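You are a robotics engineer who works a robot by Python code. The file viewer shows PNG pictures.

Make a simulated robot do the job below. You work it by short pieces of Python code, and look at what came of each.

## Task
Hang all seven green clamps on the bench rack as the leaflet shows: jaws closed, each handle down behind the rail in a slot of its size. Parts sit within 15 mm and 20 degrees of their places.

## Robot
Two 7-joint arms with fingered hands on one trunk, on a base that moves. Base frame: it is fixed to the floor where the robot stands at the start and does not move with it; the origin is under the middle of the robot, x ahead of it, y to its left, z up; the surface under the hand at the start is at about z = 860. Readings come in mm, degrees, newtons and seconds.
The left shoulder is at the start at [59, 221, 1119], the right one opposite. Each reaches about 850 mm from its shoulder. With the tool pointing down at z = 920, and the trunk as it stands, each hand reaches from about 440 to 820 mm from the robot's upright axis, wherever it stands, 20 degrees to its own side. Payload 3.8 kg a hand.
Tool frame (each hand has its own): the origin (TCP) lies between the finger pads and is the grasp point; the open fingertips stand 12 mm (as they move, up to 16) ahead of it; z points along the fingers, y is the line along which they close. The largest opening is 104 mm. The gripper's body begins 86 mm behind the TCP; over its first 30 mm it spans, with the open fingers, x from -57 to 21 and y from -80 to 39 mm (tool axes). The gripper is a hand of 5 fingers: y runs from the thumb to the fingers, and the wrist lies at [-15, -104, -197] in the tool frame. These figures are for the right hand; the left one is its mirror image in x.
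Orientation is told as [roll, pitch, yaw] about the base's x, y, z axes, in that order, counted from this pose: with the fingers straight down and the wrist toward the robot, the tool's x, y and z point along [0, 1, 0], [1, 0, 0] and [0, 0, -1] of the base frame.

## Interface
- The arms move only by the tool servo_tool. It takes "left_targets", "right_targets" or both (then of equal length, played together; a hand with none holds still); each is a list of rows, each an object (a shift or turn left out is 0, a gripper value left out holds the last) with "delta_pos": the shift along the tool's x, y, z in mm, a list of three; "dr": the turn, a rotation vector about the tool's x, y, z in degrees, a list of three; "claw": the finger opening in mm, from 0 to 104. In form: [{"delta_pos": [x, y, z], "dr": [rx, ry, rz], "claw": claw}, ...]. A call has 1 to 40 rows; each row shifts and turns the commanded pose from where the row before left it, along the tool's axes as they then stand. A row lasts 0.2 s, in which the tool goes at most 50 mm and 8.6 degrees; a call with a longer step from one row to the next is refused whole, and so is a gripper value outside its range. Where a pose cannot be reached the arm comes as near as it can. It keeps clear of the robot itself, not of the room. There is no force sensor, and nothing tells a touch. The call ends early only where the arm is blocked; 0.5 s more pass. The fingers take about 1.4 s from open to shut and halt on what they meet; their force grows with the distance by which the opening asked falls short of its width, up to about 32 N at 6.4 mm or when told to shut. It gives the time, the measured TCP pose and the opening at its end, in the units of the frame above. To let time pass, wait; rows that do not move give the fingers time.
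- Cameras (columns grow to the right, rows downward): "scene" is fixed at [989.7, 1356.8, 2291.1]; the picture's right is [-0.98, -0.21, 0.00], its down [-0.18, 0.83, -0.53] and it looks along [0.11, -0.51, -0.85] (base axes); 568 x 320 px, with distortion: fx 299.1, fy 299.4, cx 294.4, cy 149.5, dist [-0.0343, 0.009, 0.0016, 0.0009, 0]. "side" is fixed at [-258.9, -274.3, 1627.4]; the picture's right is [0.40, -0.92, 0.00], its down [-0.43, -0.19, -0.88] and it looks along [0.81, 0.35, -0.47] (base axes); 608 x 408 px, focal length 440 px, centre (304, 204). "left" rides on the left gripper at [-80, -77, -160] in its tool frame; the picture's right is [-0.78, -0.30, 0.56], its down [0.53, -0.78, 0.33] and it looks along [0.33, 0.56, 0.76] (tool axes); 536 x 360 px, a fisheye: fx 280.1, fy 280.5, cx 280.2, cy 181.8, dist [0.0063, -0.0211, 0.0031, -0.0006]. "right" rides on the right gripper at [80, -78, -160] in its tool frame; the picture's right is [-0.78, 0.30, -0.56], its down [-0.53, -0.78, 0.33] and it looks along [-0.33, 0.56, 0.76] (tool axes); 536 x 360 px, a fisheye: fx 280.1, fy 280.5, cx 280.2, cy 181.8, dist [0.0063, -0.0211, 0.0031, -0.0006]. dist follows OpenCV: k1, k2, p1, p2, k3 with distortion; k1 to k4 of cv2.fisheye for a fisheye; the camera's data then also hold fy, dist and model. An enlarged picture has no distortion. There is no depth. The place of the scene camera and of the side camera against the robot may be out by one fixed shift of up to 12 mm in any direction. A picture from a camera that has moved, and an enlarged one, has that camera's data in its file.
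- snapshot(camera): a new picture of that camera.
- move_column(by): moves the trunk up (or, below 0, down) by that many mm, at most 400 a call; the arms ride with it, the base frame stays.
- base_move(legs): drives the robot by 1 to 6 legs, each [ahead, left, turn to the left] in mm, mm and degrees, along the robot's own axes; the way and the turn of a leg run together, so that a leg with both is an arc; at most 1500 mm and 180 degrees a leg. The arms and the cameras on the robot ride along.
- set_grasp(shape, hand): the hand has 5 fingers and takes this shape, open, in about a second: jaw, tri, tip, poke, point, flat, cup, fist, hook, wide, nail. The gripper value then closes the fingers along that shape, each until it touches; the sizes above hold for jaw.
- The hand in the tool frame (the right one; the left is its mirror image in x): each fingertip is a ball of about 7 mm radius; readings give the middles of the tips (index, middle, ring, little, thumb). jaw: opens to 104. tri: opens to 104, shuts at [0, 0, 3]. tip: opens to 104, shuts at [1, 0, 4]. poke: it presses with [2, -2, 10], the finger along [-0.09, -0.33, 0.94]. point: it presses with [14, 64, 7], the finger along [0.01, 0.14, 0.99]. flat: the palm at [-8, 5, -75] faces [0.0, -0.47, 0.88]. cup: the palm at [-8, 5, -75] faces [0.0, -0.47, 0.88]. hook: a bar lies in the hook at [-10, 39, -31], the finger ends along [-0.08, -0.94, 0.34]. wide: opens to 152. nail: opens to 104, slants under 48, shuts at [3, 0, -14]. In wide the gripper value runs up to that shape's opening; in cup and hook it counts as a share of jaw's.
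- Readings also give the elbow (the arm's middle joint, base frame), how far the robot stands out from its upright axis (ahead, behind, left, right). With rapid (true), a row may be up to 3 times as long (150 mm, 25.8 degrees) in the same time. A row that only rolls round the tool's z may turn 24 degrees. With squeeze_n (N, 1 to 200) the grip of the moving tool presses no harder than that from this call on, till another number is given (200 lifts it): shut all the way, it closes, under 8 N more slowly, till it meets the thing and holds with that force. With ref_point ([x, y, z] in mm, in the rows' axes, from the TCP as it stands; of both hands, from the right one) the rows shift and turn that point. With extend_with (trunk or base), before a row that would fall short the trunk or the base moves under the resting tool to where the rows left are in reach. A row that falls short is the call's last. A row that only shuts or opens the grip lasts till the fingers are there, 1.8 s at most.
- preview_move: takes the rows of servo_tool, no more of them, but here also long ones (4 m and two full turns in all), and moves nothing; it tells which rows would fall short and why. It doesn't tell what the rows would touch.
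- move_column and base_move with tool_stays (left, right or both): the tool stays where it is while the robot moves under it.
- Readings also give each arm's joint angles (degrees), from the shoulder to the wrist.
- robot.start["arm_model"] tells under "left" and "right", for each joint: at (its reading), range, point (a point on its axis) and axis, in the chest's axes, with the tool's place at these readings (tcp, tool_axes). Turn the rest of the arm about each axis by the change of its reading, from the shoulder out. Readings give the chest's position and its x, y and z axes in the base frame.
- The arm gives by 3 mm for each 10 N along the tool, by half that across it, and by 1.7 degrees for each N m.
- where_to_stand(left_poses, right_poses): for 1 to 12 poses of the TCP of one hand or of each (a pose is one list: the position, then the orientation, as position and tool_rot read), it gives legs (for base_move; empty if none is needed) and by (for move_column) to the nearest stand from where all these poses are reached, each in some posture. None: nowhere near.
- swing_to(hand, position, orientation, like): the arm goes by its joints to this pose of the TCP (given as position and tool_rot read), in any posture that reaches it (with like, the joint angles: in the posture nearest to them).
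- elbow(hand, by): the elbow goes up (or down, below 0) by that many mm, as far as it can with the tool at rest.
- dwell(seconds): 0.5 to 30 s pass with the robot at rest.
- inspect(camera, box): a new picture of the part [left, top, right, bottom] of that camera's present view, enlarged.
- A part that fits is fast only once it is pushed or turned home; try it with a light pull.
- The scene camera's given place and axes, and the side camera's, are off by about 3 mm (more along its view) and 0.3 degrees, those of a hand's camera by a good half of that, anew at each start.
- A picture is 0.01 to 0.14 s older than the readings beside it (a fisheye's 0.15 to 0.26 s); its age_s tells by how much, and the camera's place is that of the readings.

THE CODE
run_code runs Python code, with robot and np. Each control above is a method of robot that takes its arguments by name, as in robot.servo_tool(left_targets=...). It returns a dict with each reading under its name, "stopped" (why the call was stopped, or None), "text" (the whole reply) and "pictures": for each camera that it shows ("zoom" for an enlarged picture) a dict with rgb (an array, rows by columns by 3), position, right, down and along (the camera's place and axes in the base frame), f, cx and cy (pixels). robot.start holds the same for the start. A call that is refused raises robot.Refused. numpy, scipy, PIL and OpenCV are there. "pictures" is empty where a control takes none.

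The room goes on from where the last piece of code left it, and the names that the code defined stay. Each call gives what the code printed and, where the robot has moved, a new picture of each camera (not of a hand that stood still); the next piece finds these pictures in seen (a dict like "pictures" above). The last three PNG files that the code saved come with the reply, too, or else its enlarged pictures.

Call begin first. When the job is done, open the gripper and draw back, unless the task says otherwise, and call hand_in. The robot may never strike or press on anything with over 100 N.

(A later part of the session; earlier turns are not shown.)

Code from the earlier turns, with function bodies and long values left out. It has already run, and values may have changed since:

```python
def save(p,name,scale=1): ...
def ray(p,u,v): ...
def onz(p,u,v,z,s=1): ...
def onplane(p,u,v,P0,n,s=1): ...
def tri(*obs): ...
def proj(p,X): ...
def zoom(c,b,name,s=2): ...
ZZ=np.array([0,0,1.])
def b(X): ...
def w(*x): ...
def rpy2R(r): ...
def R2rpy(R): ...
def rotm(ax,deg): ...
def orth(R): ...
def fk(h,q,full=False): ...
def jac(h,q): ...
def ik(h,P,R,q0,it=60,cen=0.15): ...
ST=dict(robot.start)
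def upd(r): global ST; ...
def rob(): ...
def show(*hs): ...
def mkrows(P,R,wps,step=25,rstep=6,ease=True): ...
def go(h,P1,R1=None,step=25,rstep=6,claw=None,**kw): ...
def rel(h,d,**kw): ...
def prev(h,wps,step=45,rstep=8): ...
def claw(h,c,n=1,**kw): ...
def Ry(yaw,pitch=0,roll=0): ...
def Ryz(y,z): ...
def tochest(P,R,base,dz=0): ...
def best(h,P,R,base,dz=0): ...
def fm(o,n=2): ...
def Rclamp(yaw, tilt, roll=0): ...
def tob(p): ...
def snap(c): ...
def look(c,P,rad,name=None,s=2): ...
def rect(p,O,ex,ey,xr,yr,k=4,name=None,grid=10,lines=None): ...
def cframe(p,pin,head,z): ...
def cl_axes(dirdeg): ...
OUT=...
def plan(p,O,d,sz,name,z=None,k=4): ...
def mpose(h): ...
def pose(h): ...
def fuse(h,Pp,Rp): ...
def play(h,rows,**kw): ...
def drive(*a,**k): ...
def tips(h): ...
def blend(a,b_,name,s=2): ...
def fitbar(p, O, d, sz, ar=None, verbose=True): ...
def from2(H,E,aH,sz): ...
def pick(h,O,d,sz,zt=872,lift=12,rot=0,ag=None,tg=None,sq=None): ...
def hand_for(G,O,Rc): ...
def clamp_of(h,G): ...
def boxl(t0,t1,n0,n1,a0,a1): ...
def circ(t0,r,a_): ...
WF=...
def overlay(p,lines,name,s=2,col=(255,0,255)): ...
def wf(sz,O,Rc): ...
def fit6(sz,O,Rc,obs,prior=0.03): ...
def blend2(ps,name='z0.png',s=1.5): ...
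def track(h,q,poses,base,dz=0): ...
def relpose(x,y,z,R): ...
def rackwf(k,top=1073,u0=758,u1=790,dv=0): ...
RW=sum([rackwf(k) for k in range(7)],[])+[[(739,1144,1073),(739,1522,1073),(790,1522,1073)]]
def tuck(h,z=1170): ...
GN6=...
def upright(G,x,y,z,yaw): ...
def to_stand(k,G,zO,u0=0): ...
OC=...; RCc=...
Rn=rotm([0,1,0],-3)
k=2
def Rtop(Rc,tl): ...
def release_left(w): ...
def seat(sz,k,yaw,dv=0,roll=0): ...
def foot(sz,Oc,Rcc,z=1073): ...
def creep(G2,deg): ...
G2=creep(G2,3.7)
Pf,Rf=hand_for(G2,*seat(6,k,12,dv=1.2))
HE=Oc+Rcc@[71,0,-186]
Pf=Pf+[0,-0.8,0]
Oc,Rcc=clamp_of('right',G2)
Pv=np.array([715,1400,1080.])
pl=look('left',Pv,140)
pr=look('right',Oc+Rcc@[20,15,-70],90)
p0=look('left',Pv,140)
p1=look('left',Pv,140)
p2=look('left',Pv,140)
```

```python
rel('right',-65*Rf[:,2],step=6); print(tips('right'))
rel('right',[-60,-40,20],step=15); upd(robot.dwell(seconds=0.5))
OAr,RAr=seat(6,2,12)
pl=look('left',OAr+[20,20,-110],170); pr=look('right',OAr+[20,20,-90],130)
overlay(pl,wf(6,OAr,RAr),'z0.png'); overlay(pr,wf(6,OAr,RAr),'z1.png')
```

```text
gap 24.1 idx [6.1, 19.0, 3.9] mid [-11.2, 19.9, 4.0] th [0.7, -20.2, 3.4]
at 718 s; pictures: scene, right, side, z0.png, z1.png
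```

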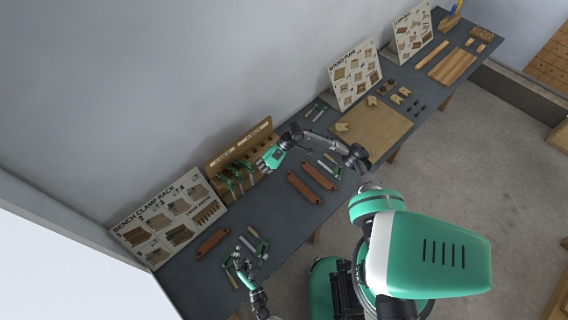

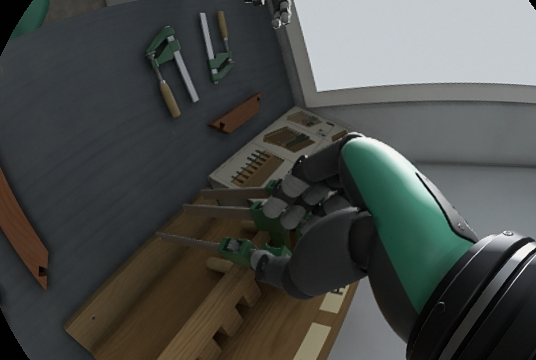

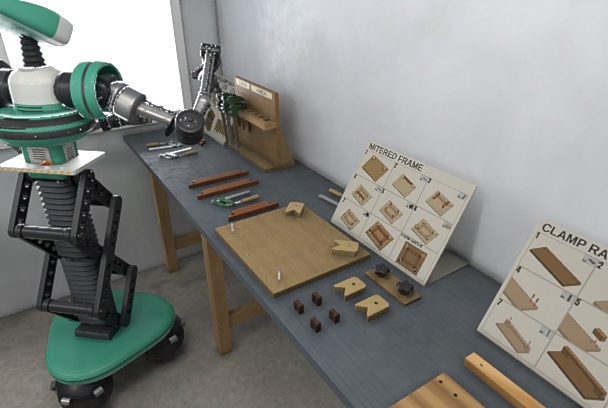

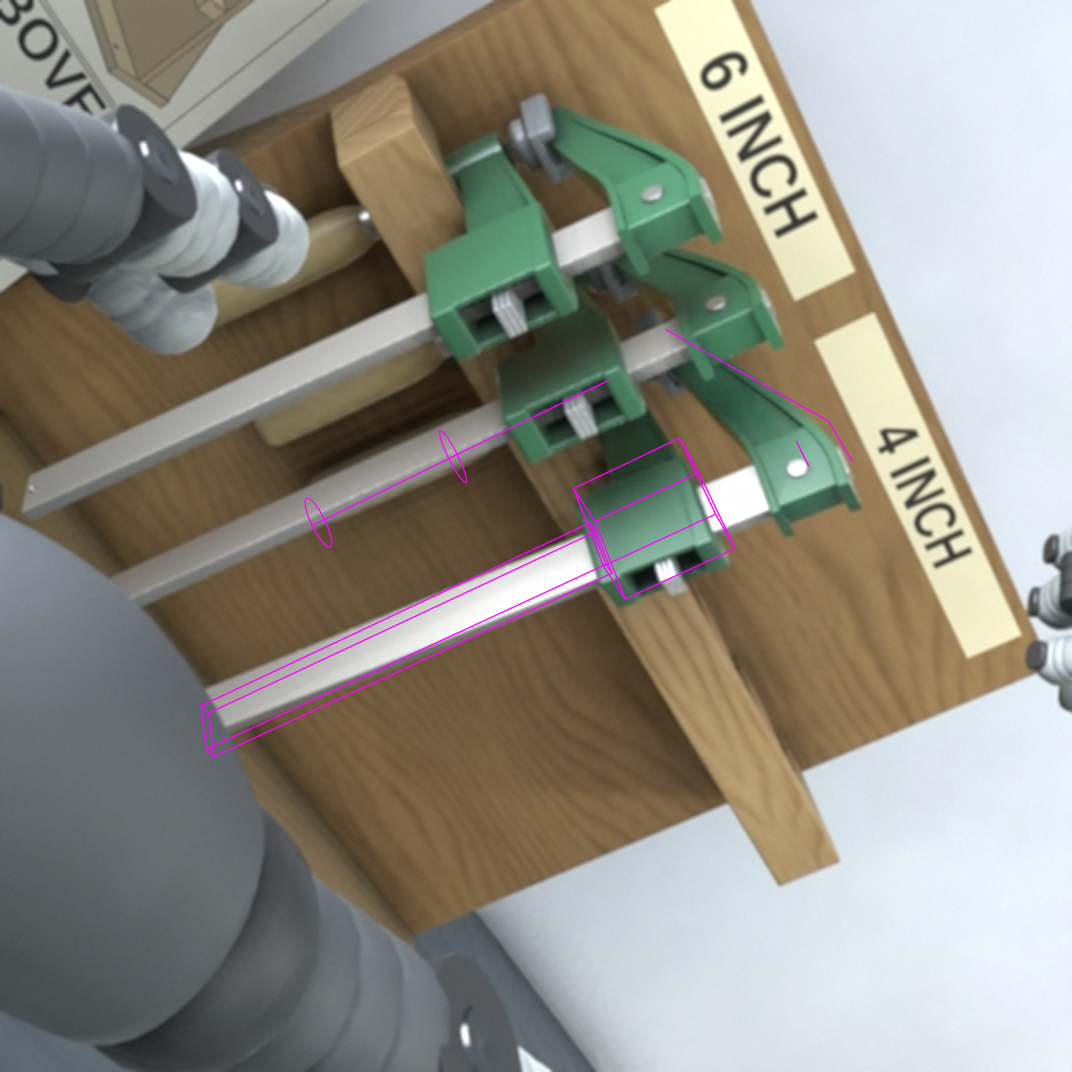

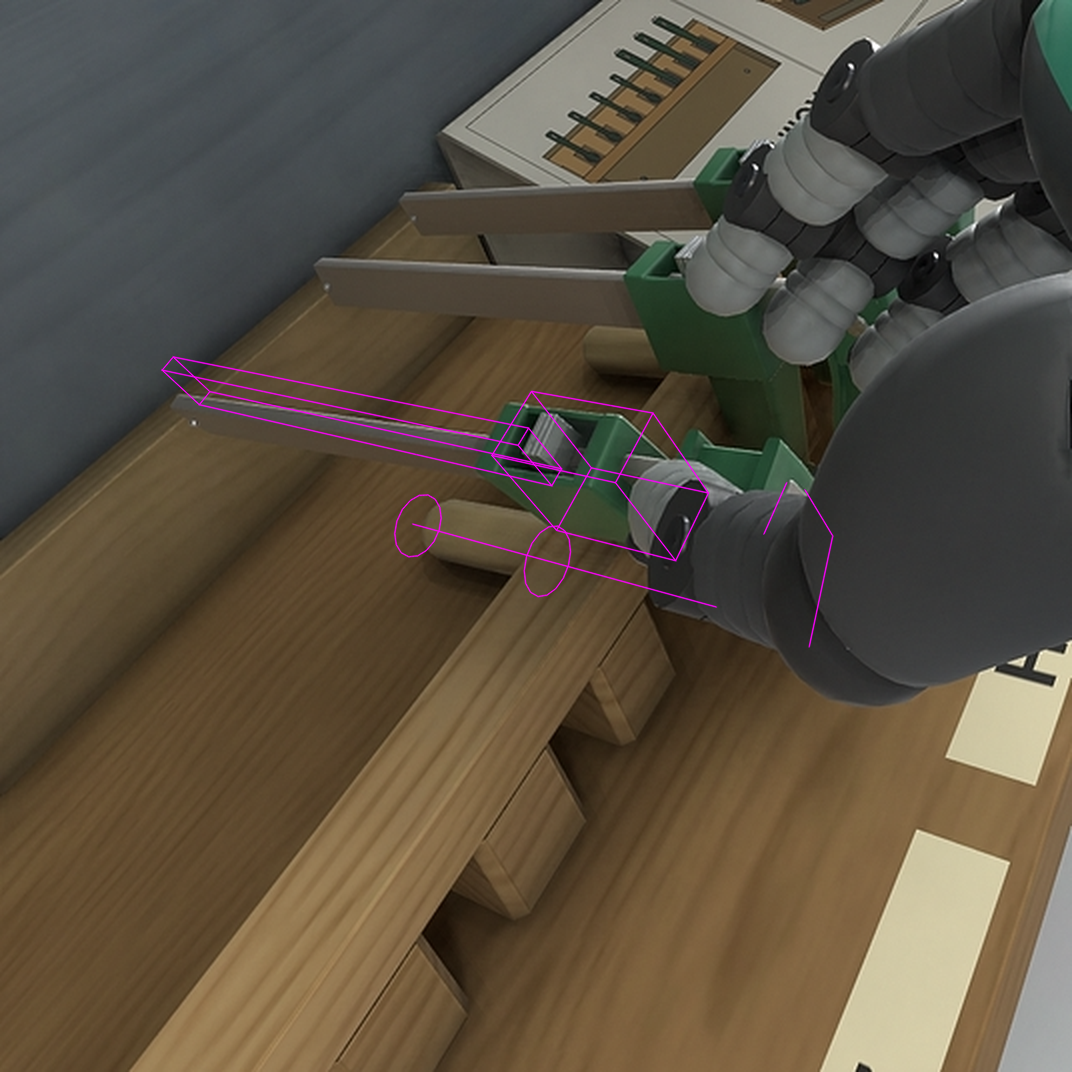

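```python
OAr,RAr=fit6(6,OAr,RAr,[(pl,'riv+',797,467),(pl,'tab',668,575),(pl,'top',843,460),(pr,'pin-',193,422),(pr,'tab',545,437),(pr,'hc',440,533)],prior=0.02)
def Rpoke(zy,dn):
    c,s=np.cos(np.radians(zy)),np.sin(np.radians(zy)); cd,sd=np.cos(np.radians(dn)),np.sin(np.radians(dn))
    return Ryz([-s,c,0],[c*cd,s*cd,-sd])
upd(robot.set_grasp(shape='poke',hand='right')); tipr=np.array(ST['right_fingertips'][0]); print(ST['right_fingertips'])
Rp=Rpoke(35,30); Cp=OAr+RAr@[-5,-17,-68]; print(Cp)
print(prev('right',[(Cp+[-60,-30,30]-Rp@tipr,Rp),(Cp+[0,-8,0]-Rp@tipr,Rp),(Cp+[0,20,0]-Rp@tipr,Rp)]))
go('right',Cp+[-60,-30,30]-Rp@tipr,Rp,step=15,rstep=5); go('right',Cp+[0,-8,0]-Rp@tipr,Rp,step=8)
pl=look('left',OAr+[0,0,-60],120); pr=look('right',OAr+[20,0,-70],100)
overlay(pl,wf(6,OAr,RAr),'z0.png'); overlay(pr,wf(6,OAr,RAr),'z1.png'); show('right')
```

```text
O [ 699.1 1361.7 1141.5] rpy [-0.6 -4.2 16.5] res [1.3 2.2 0.8 0.6 0.6 0.6]
[[1.8, 6.2, 4.7], [-8.0, -3.8, -46.7], [-25.5, -7.5, -49.7], [-37.6, -8.8, -56.1], [11.9, 1.2, -37.6]]
[ 704.1 1344.6 1073.5]
every row is in reach
right fingertips at the last pose, as now bent (base frame): [[1335.0, 759.0, 1074.0], [1297.0, 748.0, 1109.0], [1302.0, 744.0, 1125.0], [1303.0, 743.0, 1139.0], [1293.0, 752.0, 1086.0]]
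t 724.2 robot [   3.4 1316.    48.3] chest [ -11.9 1301.7 1275.4] travel [-347.0, 110.0] out [569.0, 387.0, 324.0, 642.0]
right [ 704.9 1329.1 1077.3] rpy [-60.    0.1 125.1] gap 0.2 q [  -1.   41.   38.   95.   89.  -73. -121.] elbow [ 342. 1056. 1067.]
at 724 s; pictures: scene, right, side, z0.png, z1.png
```

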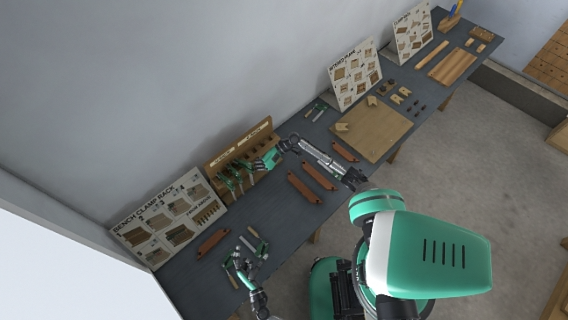

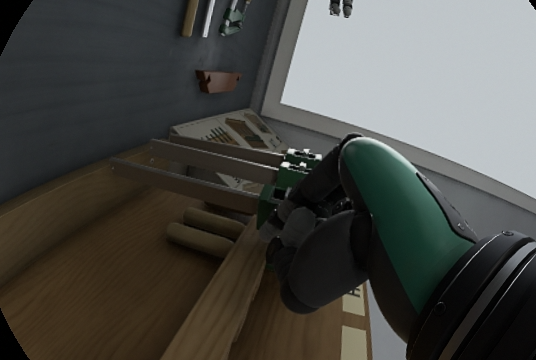

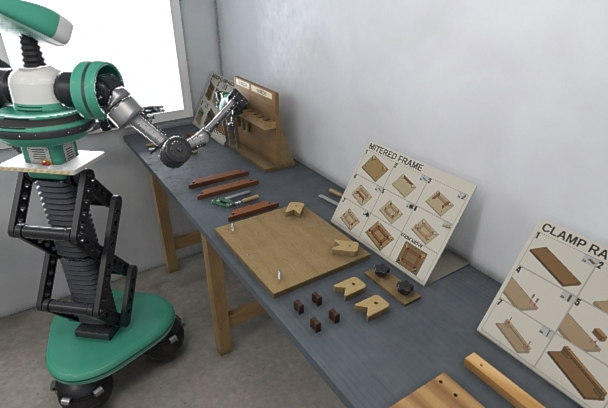

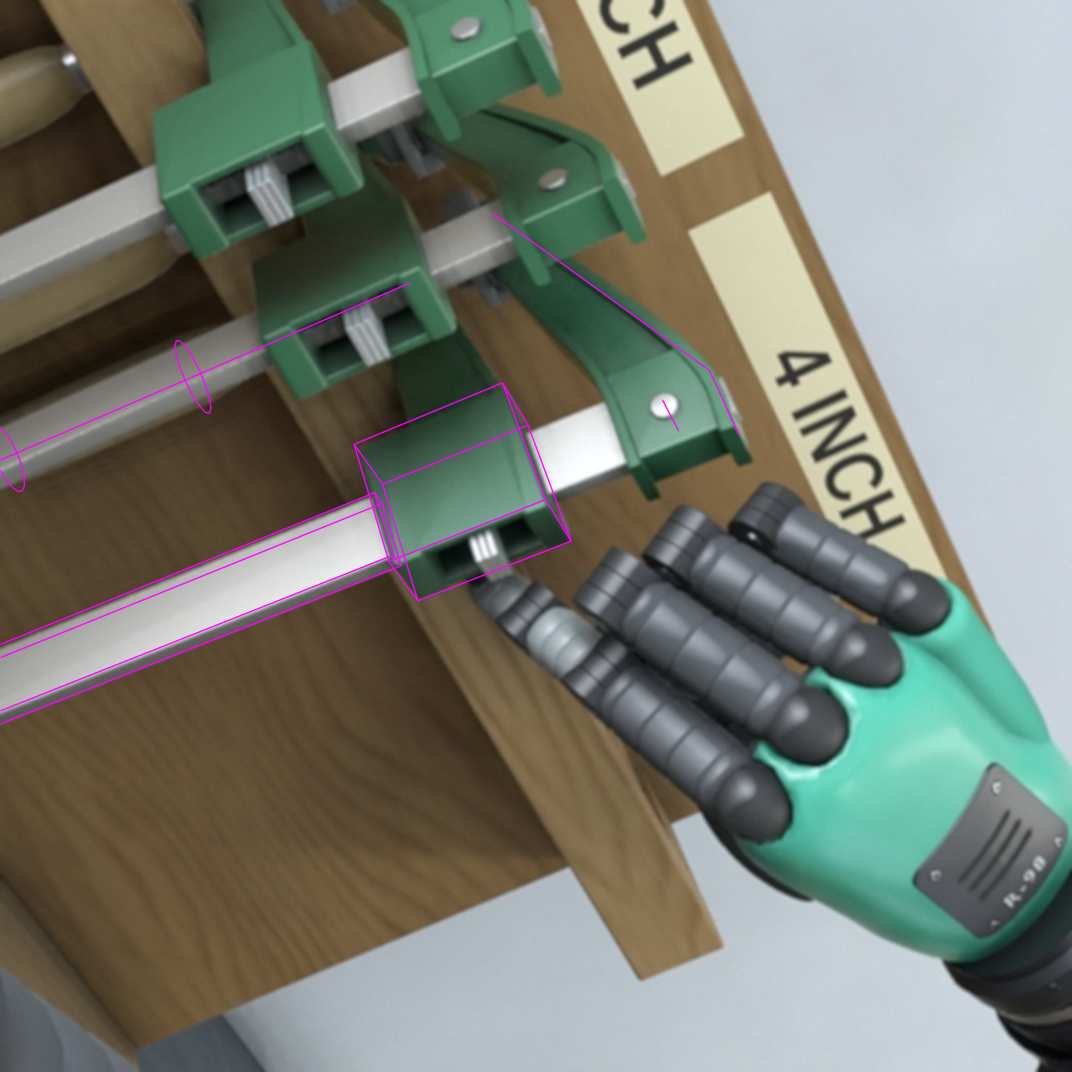

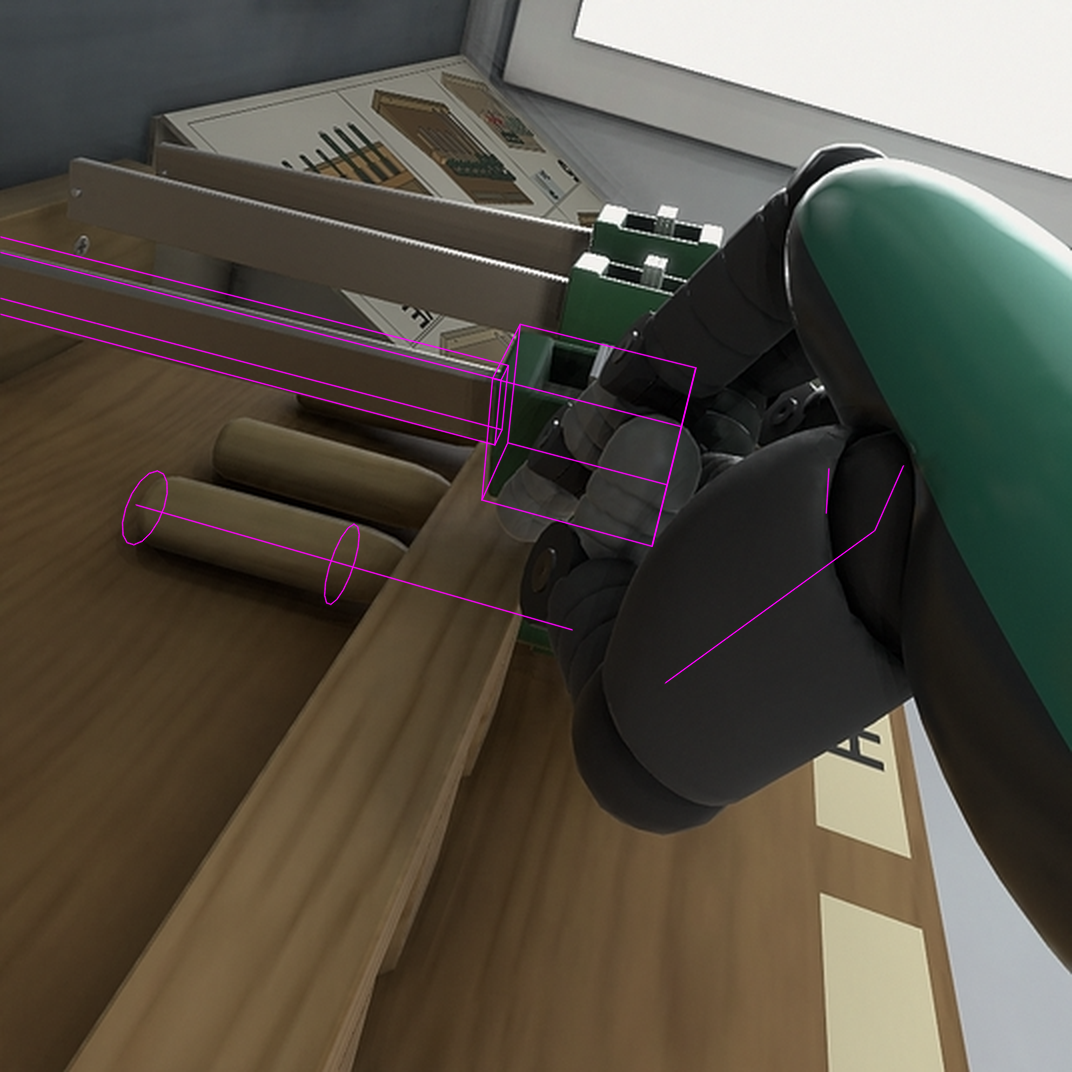

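```python
Rp=Rpoke(50,15)
print(prev('right',[(Cp+[0,-12,0]-Rp@tipr,Rp),(Cp+[0,20,0]-Rp@tipr,Rp)]))
go('right',Cp+[0,-12,0]-Rp@tipr,Rp,step=5,rstep=3)
go('right',Cp+[-2,19,0]-Rp@tipr,Rp,step=2.5); pa=look('left',OAr+[0,0,-60],120,'z2.png')
go('right',Cp+[-5,-5,0]-Rp@tipr,Rp,step=4); go('right',Cp+[-90,-40,30]-Rp@tipr,Rp,step=12); upd(robot.dwell(seconds=0.5))
On=np.array([699,1381,1142.6])
pl=look('left',On+[20,20,-110],170); pr=look('right',On+[20,20,-110],160)
overlay(pl,wf(6,On,Rn),'z0.png'); overlay(pr,wf(6,On,Rn),'z1.png'); show('right')
```

```text
every row is in reach
right fingertips at the last pose, as now bent (base frame): [[1335.0, 753.0, 1073.0], [1294.0, 735.0, 1097.0], [1291.0, 731.0, 1115.0], [1289.0, 730.0, 1128.0], [1295.0, 737.0, 1081.0]]
t 735.0 robot [   3.4 1316.    48.3] chest [ -11.9 1301.7 1275.1] travel [-347.0, 110.0] out [569.0, 387.0, 324.0, 644.0]
right [ 616.1 1297.5 1107.1] rpy [-75.   -0.1 140. ] gap 0.2 q [ -10.   30.   53.  106.  105.  -86. -139.] elbow [ 280. 1048. 1033.]
at 735 s; pictures: scene, right, side, z2.png, z0.png, z1.png
```

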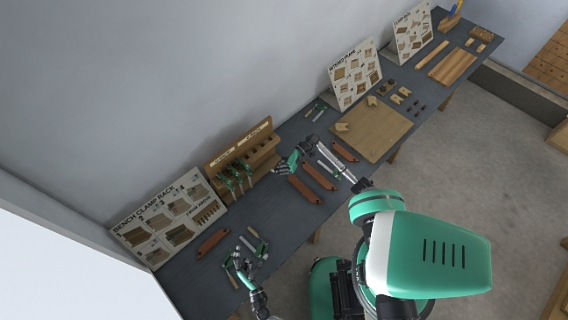

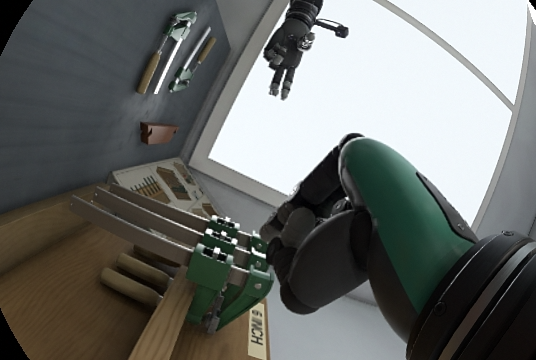

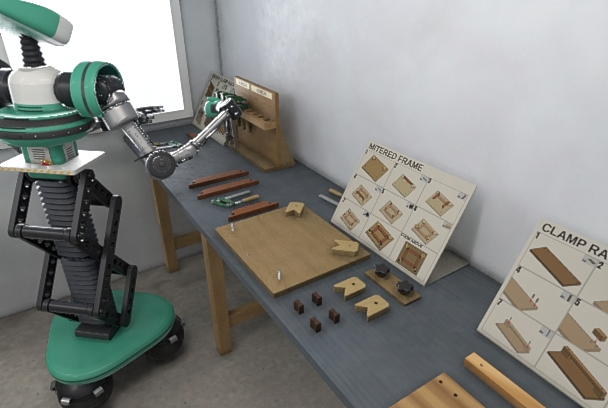

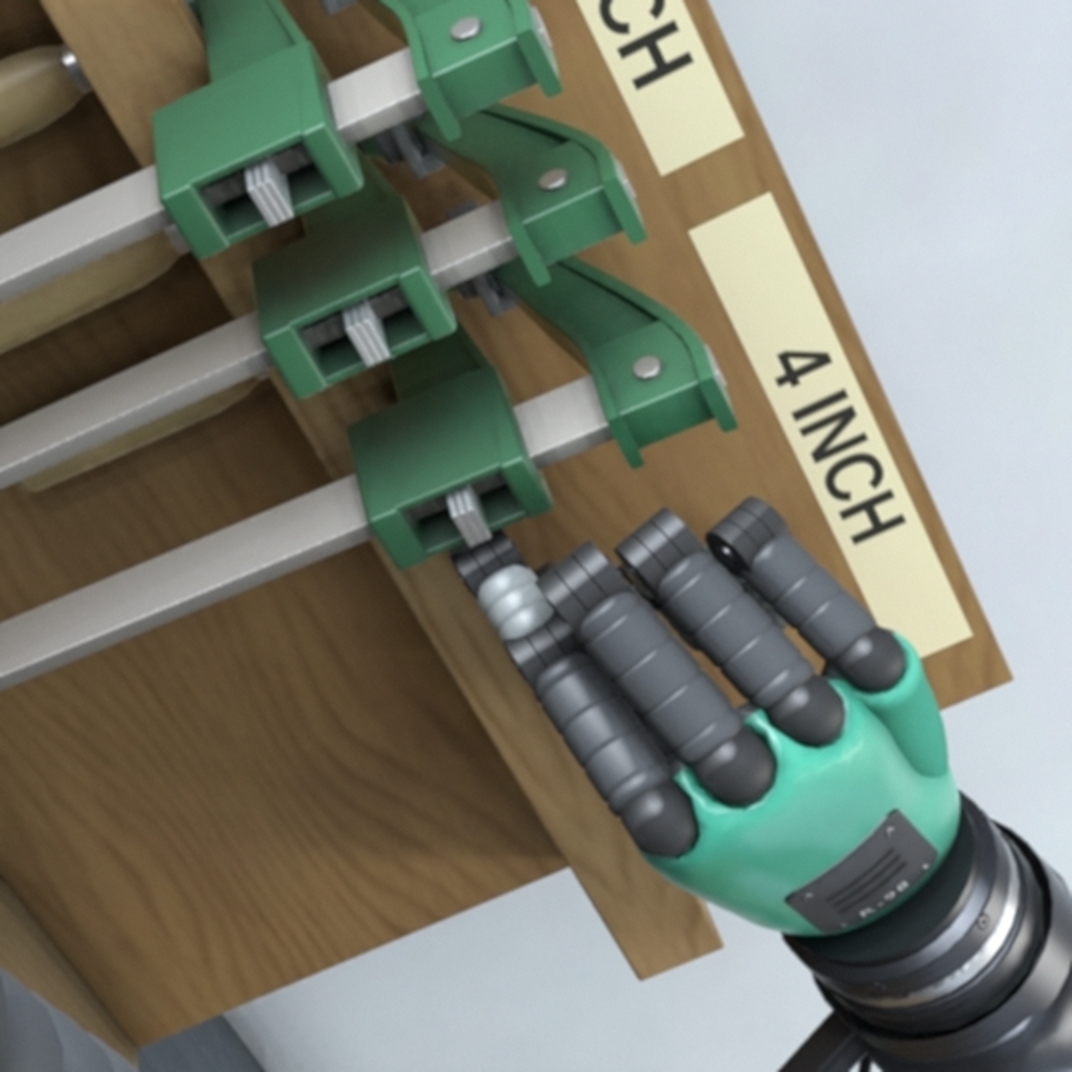

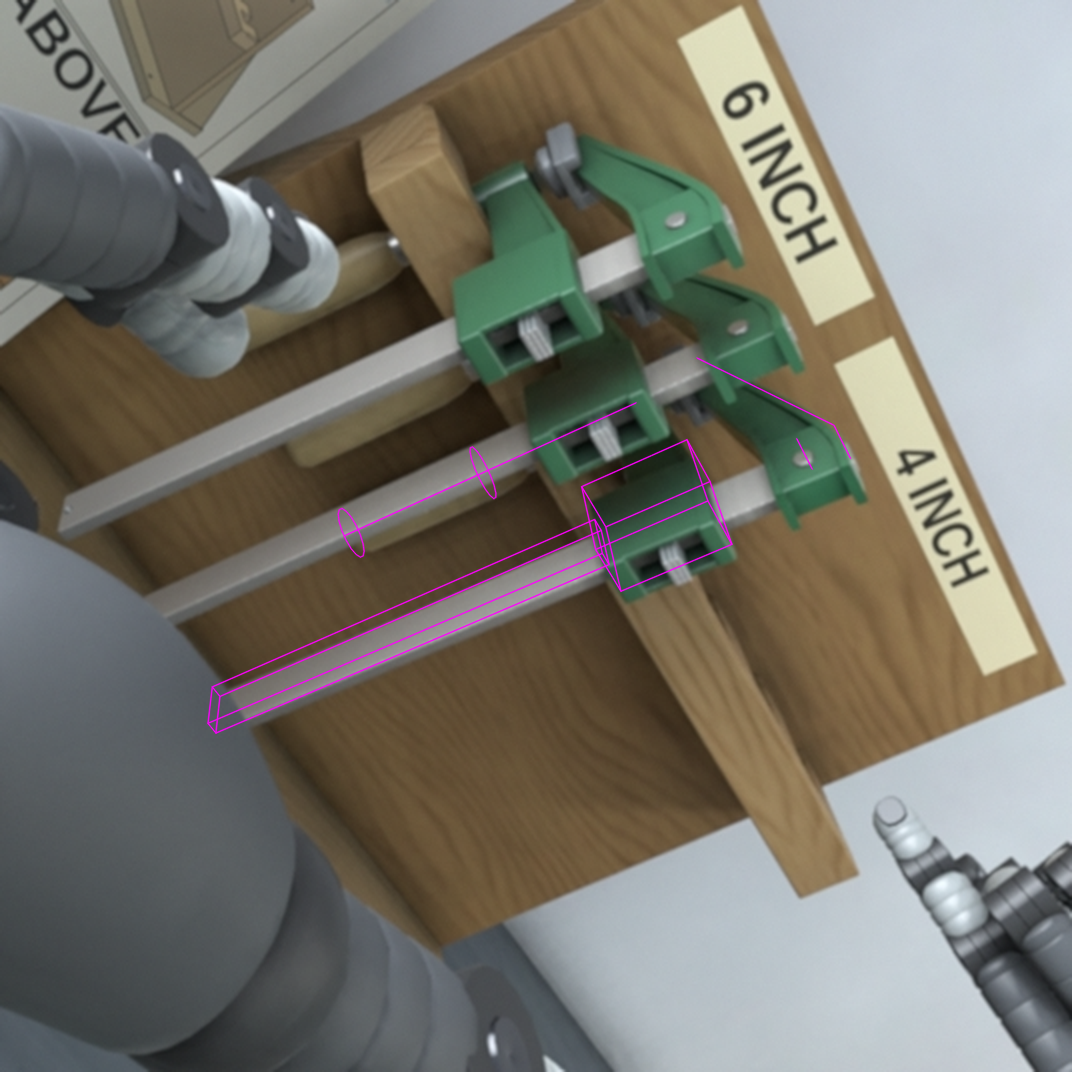

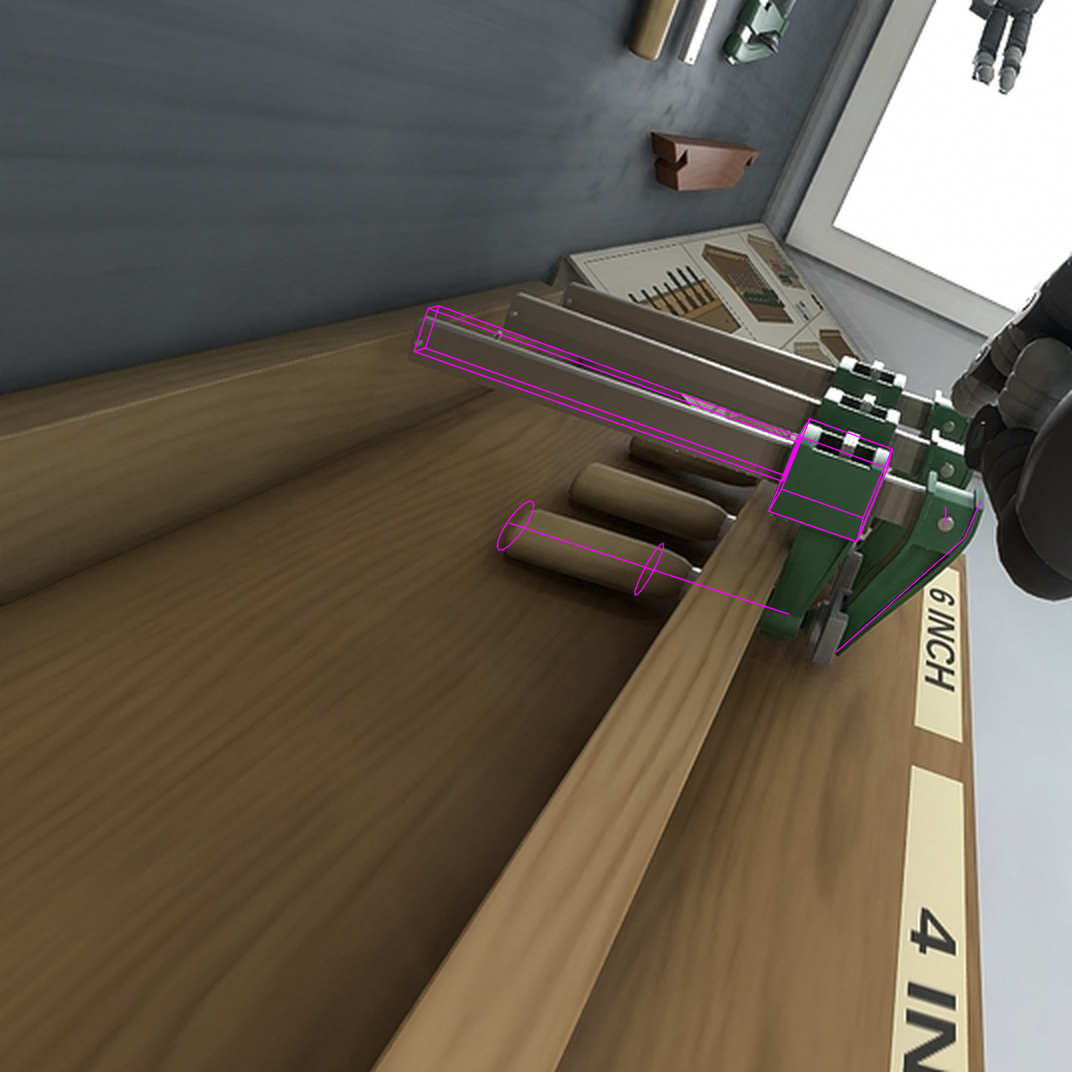

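```python
OAr,RAr=fit6(6,On,Rn,[(pl,'riv+',803,458),(pl,'tab',676,563),(pr,'riv-',946,523),(pr,'pin-',421,343),(pr,'tab',851,440),(pr,'hc',521,530)],prior=0.02)
o,r_=fit6(6,OC,RCc,[(pl,'riv+',737,328),(pl,'tab',605,437),(pr,'riv-',947,470),(pr,'pin-',515,314),(pr,'tab',868,403),(pr,'hc',586,484)],prior=0.02)
print(OAr+RAr@[25,0,-75],OAr+RAr@[71,0,-72])
```

```text
O [ 696.6 1375.  1141.9] rpy [ 0.8 -4.3  1.9] res [0.9 1.1 0.8 0.7 0.7 1.2]
O [ 698.8 1428.7 1142.5] rpy [ 1.3 -3.9 -3.8] res [1.  0.4 1.3 0.7 1.8 0.5]
[ 727.2 1377.  1069. ] [ 772.8 1378.5 1075.5]
at 735 s; pictures: none, as the robot has not moved
```

```python
go('right',Cp+[-2,5,0]-Rp@tipr,Rp,step=12); go('right',Cp+[-2,27,0]-Rp@tipr,Rp,step=2.5)
go('right',Cp+[-5,5,0]-Rp@tipr,Rp,step=4); go('right',Cp+[-90,-40,30]-Rp@tipr,Rp,step=12); upd(robot.dwell(seconds=0.5))
pl=look('left',On+[20,20,-110],170); pr=look('right',On+[20,20,-110],160)
overlay(pl,wf(6,On,Rn),'z0.png')
go('right',[540,1250,1220],Ry(100,0,-20),step=20,rstep=5)
go('right',*relpose(400,-330,1250,Ry(60,-10)),step=30)
upd(robot.set_grasp(shape='jaw',hand='right')); claw('right',36,n=2)
go('left',*upright(GN6,450,20,1165,-20),step=25); show()
```

```text
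t 755.7 robot [   3.4 1316.    48.3] chest [ -12.  1301.8 1275.2] travel [-347.0, 110.0] out [566.0, 387.0, 409.0, 571.0]
left [ 315.2 1681.3 1090.1] rpy [-93.3   1.4  28.4] gap 100.5 q [ 22.  25. -22.  92. 114. -52.  15.] elbow [-157. 1642. 1027.]
right [ 516.4 1395.2 1250.3] rpy [  0.  -10.  108.2] gap 36.4 q [-22.  92.  48. 103. 129. -77. -41.] elbow [ 417. 1011. 1294.]
at 756 s; pictures: scene, right, left, side, z0.png
```

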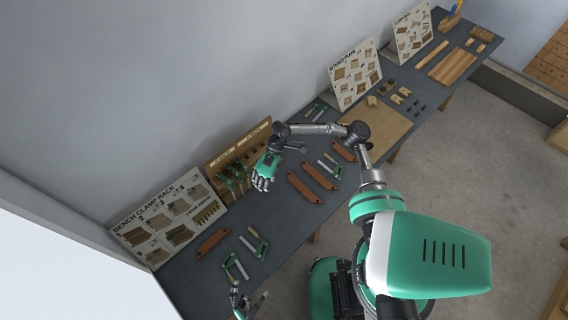

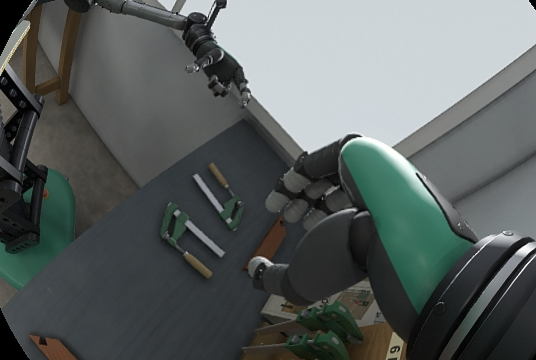

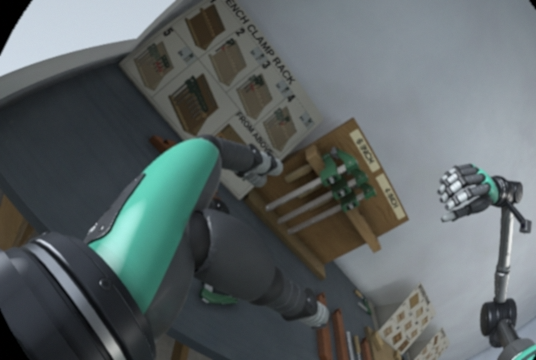

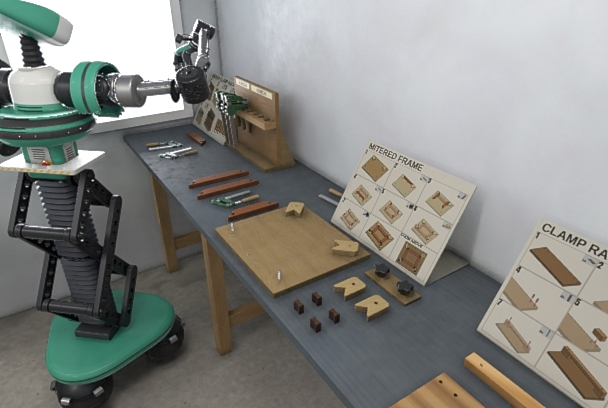

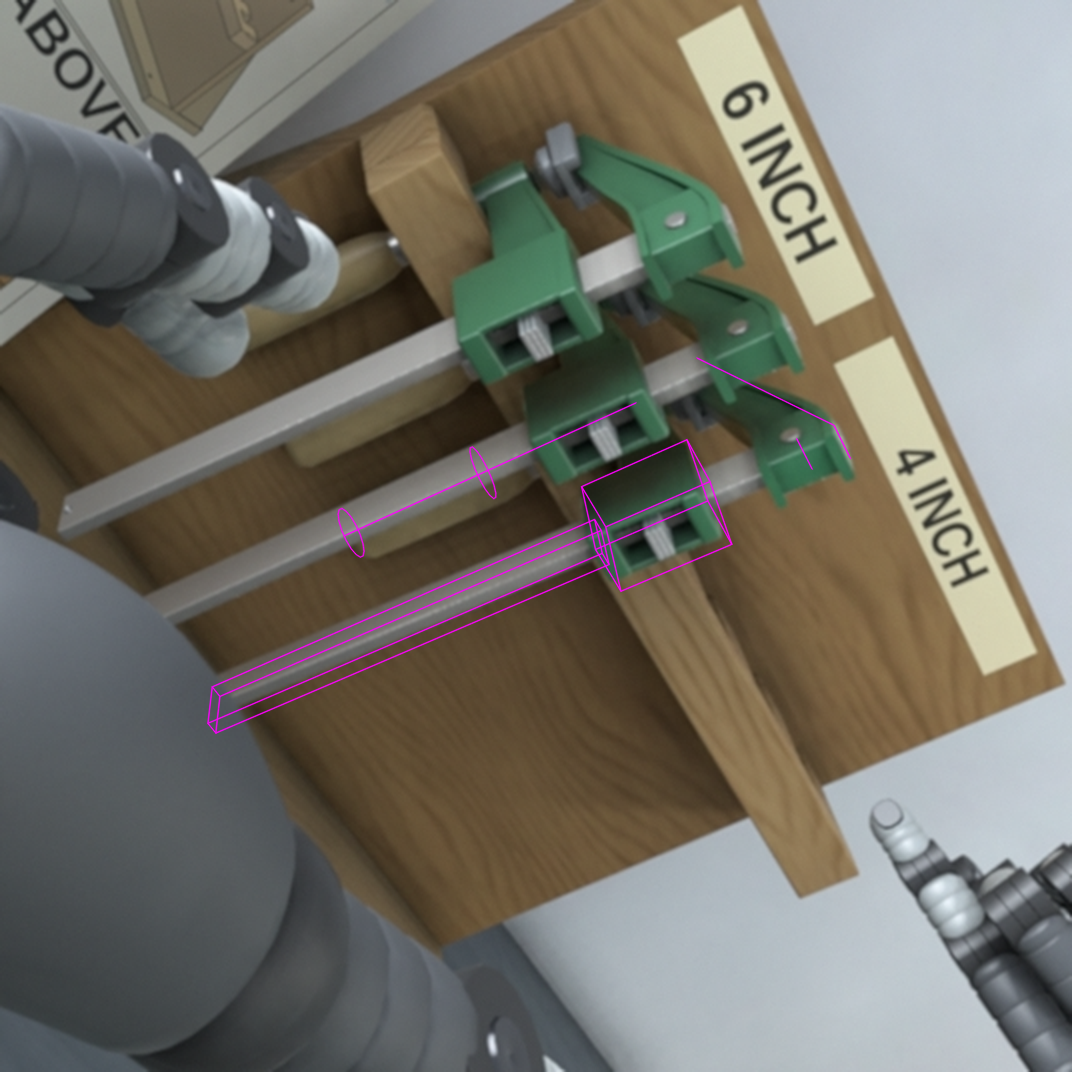

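```python
OUT[4]['zc']=867.5
pr=look('right',[480,1620,868],170)
Os2,ds2=fitbar(pr,np.array([407,1570,868.]),-178,4); plan(pr,Os2,ds2,4,'z0.png',k=3)
Os1,ds1=fitbar(pr,np.array([549,1649,868.]),-9,4); plan(pr,Os1,ds1,4,'z1.png',k=3)
r=drive(-30,1340,0,turn_first=True); print(rob())
def hover(h,O,d,sz,dz=95,op=None,rot=None):
    t,a=cl_axes(d); ag,tg=((-77,33) if sz==6 else (-56,26.5)); rot=rot if rot is not None else (0 if sz==6 else 13)
    PG=O+ag*a+tg*t; PG[2]=870; RG=Ryz(rotm(ZZ,rot)@t,-ZZ)
    go(h,PG+[0,0,200],RG,step=30,claw=op or (104 if sz==6 else 86)); go(h,PG+[0,0,dz],RG,step=20); upd(robot.dwell(seconds=0.5))
    p=look(h,O-70*a+25*t,110 if sz==4 else 150); plan(p,O,d,sz,'z2.png',z=868.5 if sz==4 else 872,k=4); return p
p=hover('left',Os2,ds2,4); show()
```

```text
fit [ 408.6 1564.9  867.5] dir -176.1 rms 0.07
fit [ 550.3 1648.8  867.5] dir -8.1 rms 0.07
[ -29.5 1341.9   -0.2]
t 766.4 robot [ -29.2 1341.6   -0.2] chest [ -51.  1340.  1275.9] travel [-346.0, 110.0] out [563.0, 359.0, 496.0, 571.0]
left [ 466.3 1542.   965.1] rpy [ -0.1   0.1 -73. ] gap 84.1 q [ 40.  46. -35.  90.  84. -76. -49.] elbow [ 145. 1758. 1122.]
right [ 370.2 1007.5 1250.3] rpy [  0.1 -10.   59.6] gap 37.0 q [-22.  92.  48. 103. 129. -77. -41.] elbow [  19.  828. 1296.]
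at 766 s; pictures: scene, right, left, side, z0.png, z1.png, z2.png
```

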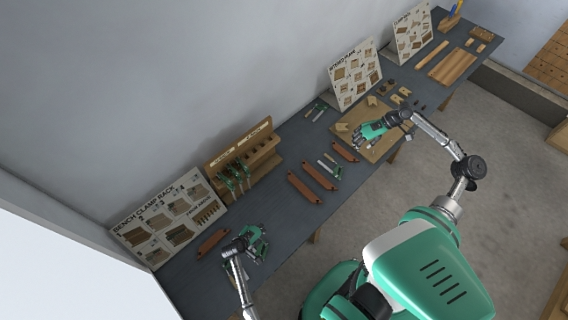

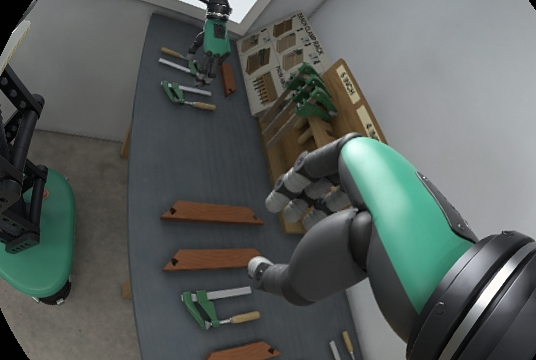

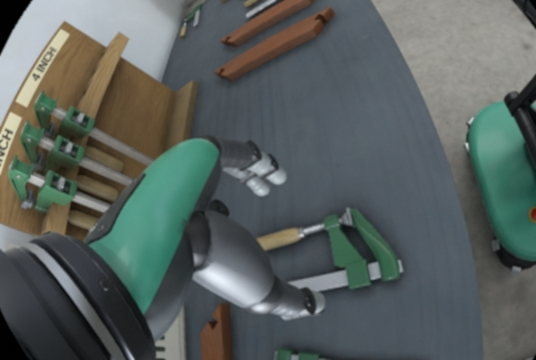

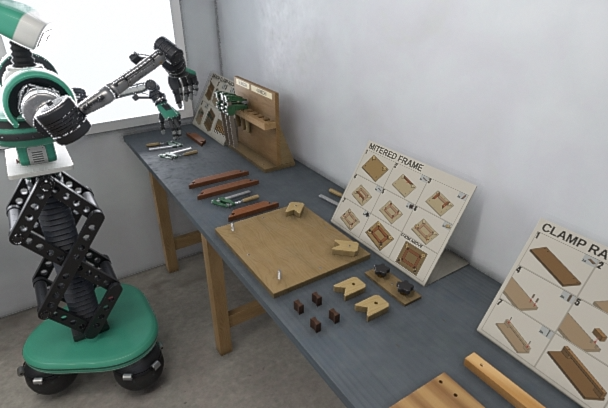

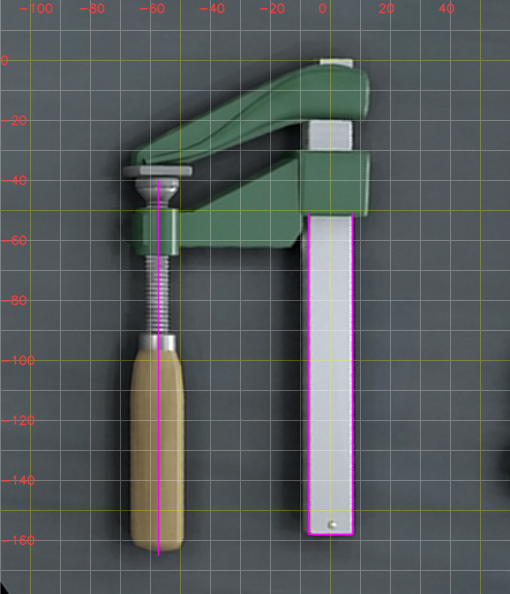

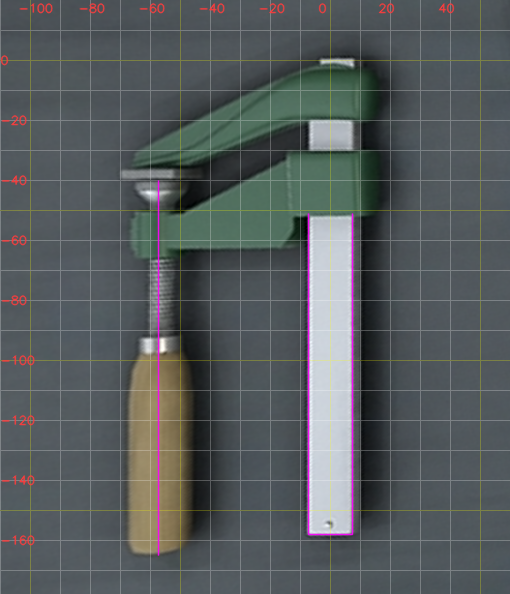

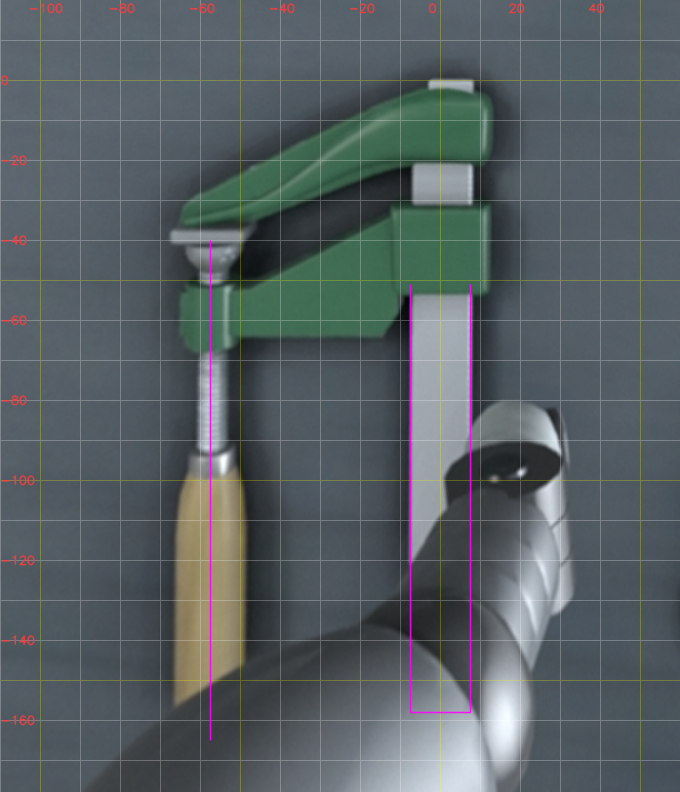

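```python
Os2[2]=866.7
G,pg=pick('left',Os2,ds2,4,zt=869.3,rot=13.5,ag=-56.5,tg=26,lift=25)
```

```text
[ 0.2 -0.3  0.7] gap 83.9 idx [-9.9, 49.7, 3.7] mid [9.2, 49.4, 4.5] th [-0.8, -50.6, 3.0]
gap 65.5 idx [-8.5, 43.1, 3.7] mid [7.7, 43.5, 4.3] th [0.3, -41.5, 3.0]
gap 64.3 idx [-8.5, 43.1, 3.7] mid [7.7, 43.5, 4.3] th [0.3, -41.5, 3.0]
at 775 s; pictures: scene, left, side, z0.png
```

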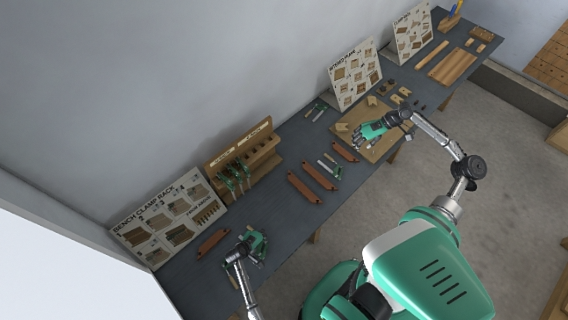

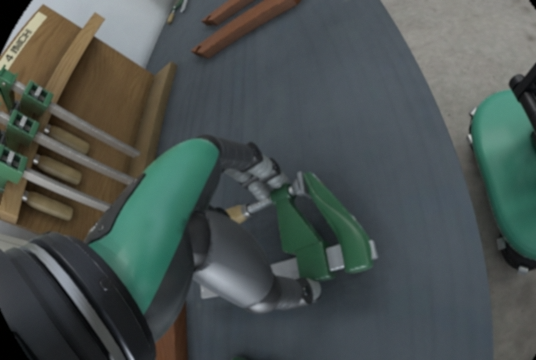

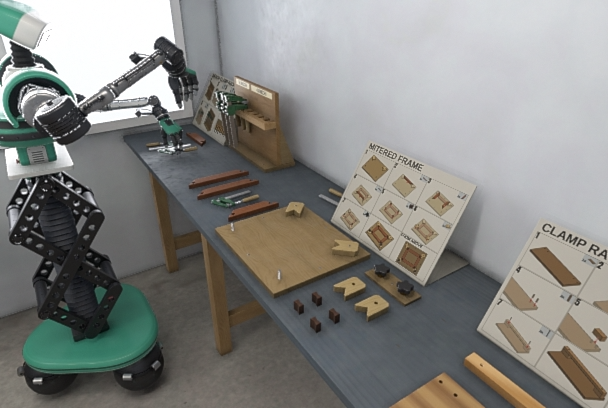

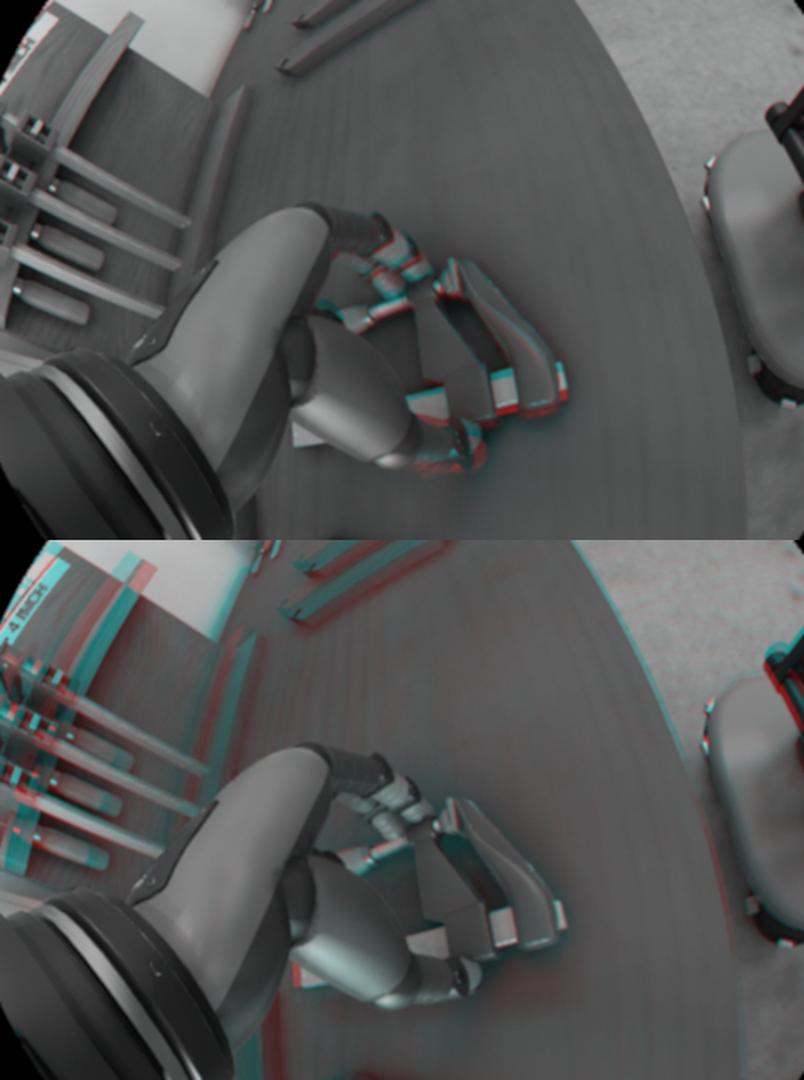

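```python
rel('left',[0,-20,110],step=12)
print(prev('left',[upright(G,450,60,1135,-20)]))
go('left',*upright(G,450,60,1135,-20),step=12,rstep=4); print(tips('left'))
k=3; to_stand(k,G,1120)
O,Rc=clamp_of('left',G)
TL=25; R2=Rtop(Rc,TL)
go('right',O+Rc@[-20,-120,110],R2,step=25); go('right',O+Rc@[0,-30,70],R2,step=15); upd(robot.dwell(seconds=0.5))
WF[4]=[L for L in WF[4]]+[[(12.7,0,-34),(51,0,-51),(51,0,-64),(17,0,-64),(12.7,0,-58)]]
pl=look('left',O+Rc@[28,0,-60],90); pr=look('right',O+Rc@[25,0,-70],90)
overlay(pl,wf(4,O,Rc),'z0.png'); overlay(pr,wf(4,O,Rc),'z1.png'); show()
```

```text
every row is in reach
left fingertips at the last pose, as now bent (base frame): [[1161.0, 884.0, 1075.0], [1153.0, 896.0, 1060.0], [1183.0, 972.0, 1054.0], [1185.0, 979.0, 1043.0], [1111.0, 953.0, 1089.0]]
gap 50.2 idx [-10.2, 48.9, 2.7] mid [9.0, 18.9, 1.4] th [2.4, -34.2, 2.3]
None
gap 58.9 idx [-9.0, 46.2, 2.2] mid [8.4, 26.5, 2.3] th [-0.9, -40.0, 3.4]
t 800.4 robot [   2.  1263.5   47.8] chest [ -14.8 1249.1 1275.9] travel [-346.0, 110.0] out [518.0, 380.0, 313.0, 580.0]
left [ 460.6 1449.5 1062.8] rpy [-89.7  13.7  28.2] gap 52.3 q [ 34.   8. -49.  86.  82. -31.  49.] elbow [ -54. 1567. 1033.]
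right [ 452.8 1406.9 1189.6] rpy [-25.    0.  117.8] gap 37.0 q [-22.  94.  42. 129. 103. -58. -36.] elbow [ 415.  960. 1304.]
at 800 s; pictures: scene, right, left, side, z0.png, z1.png
```

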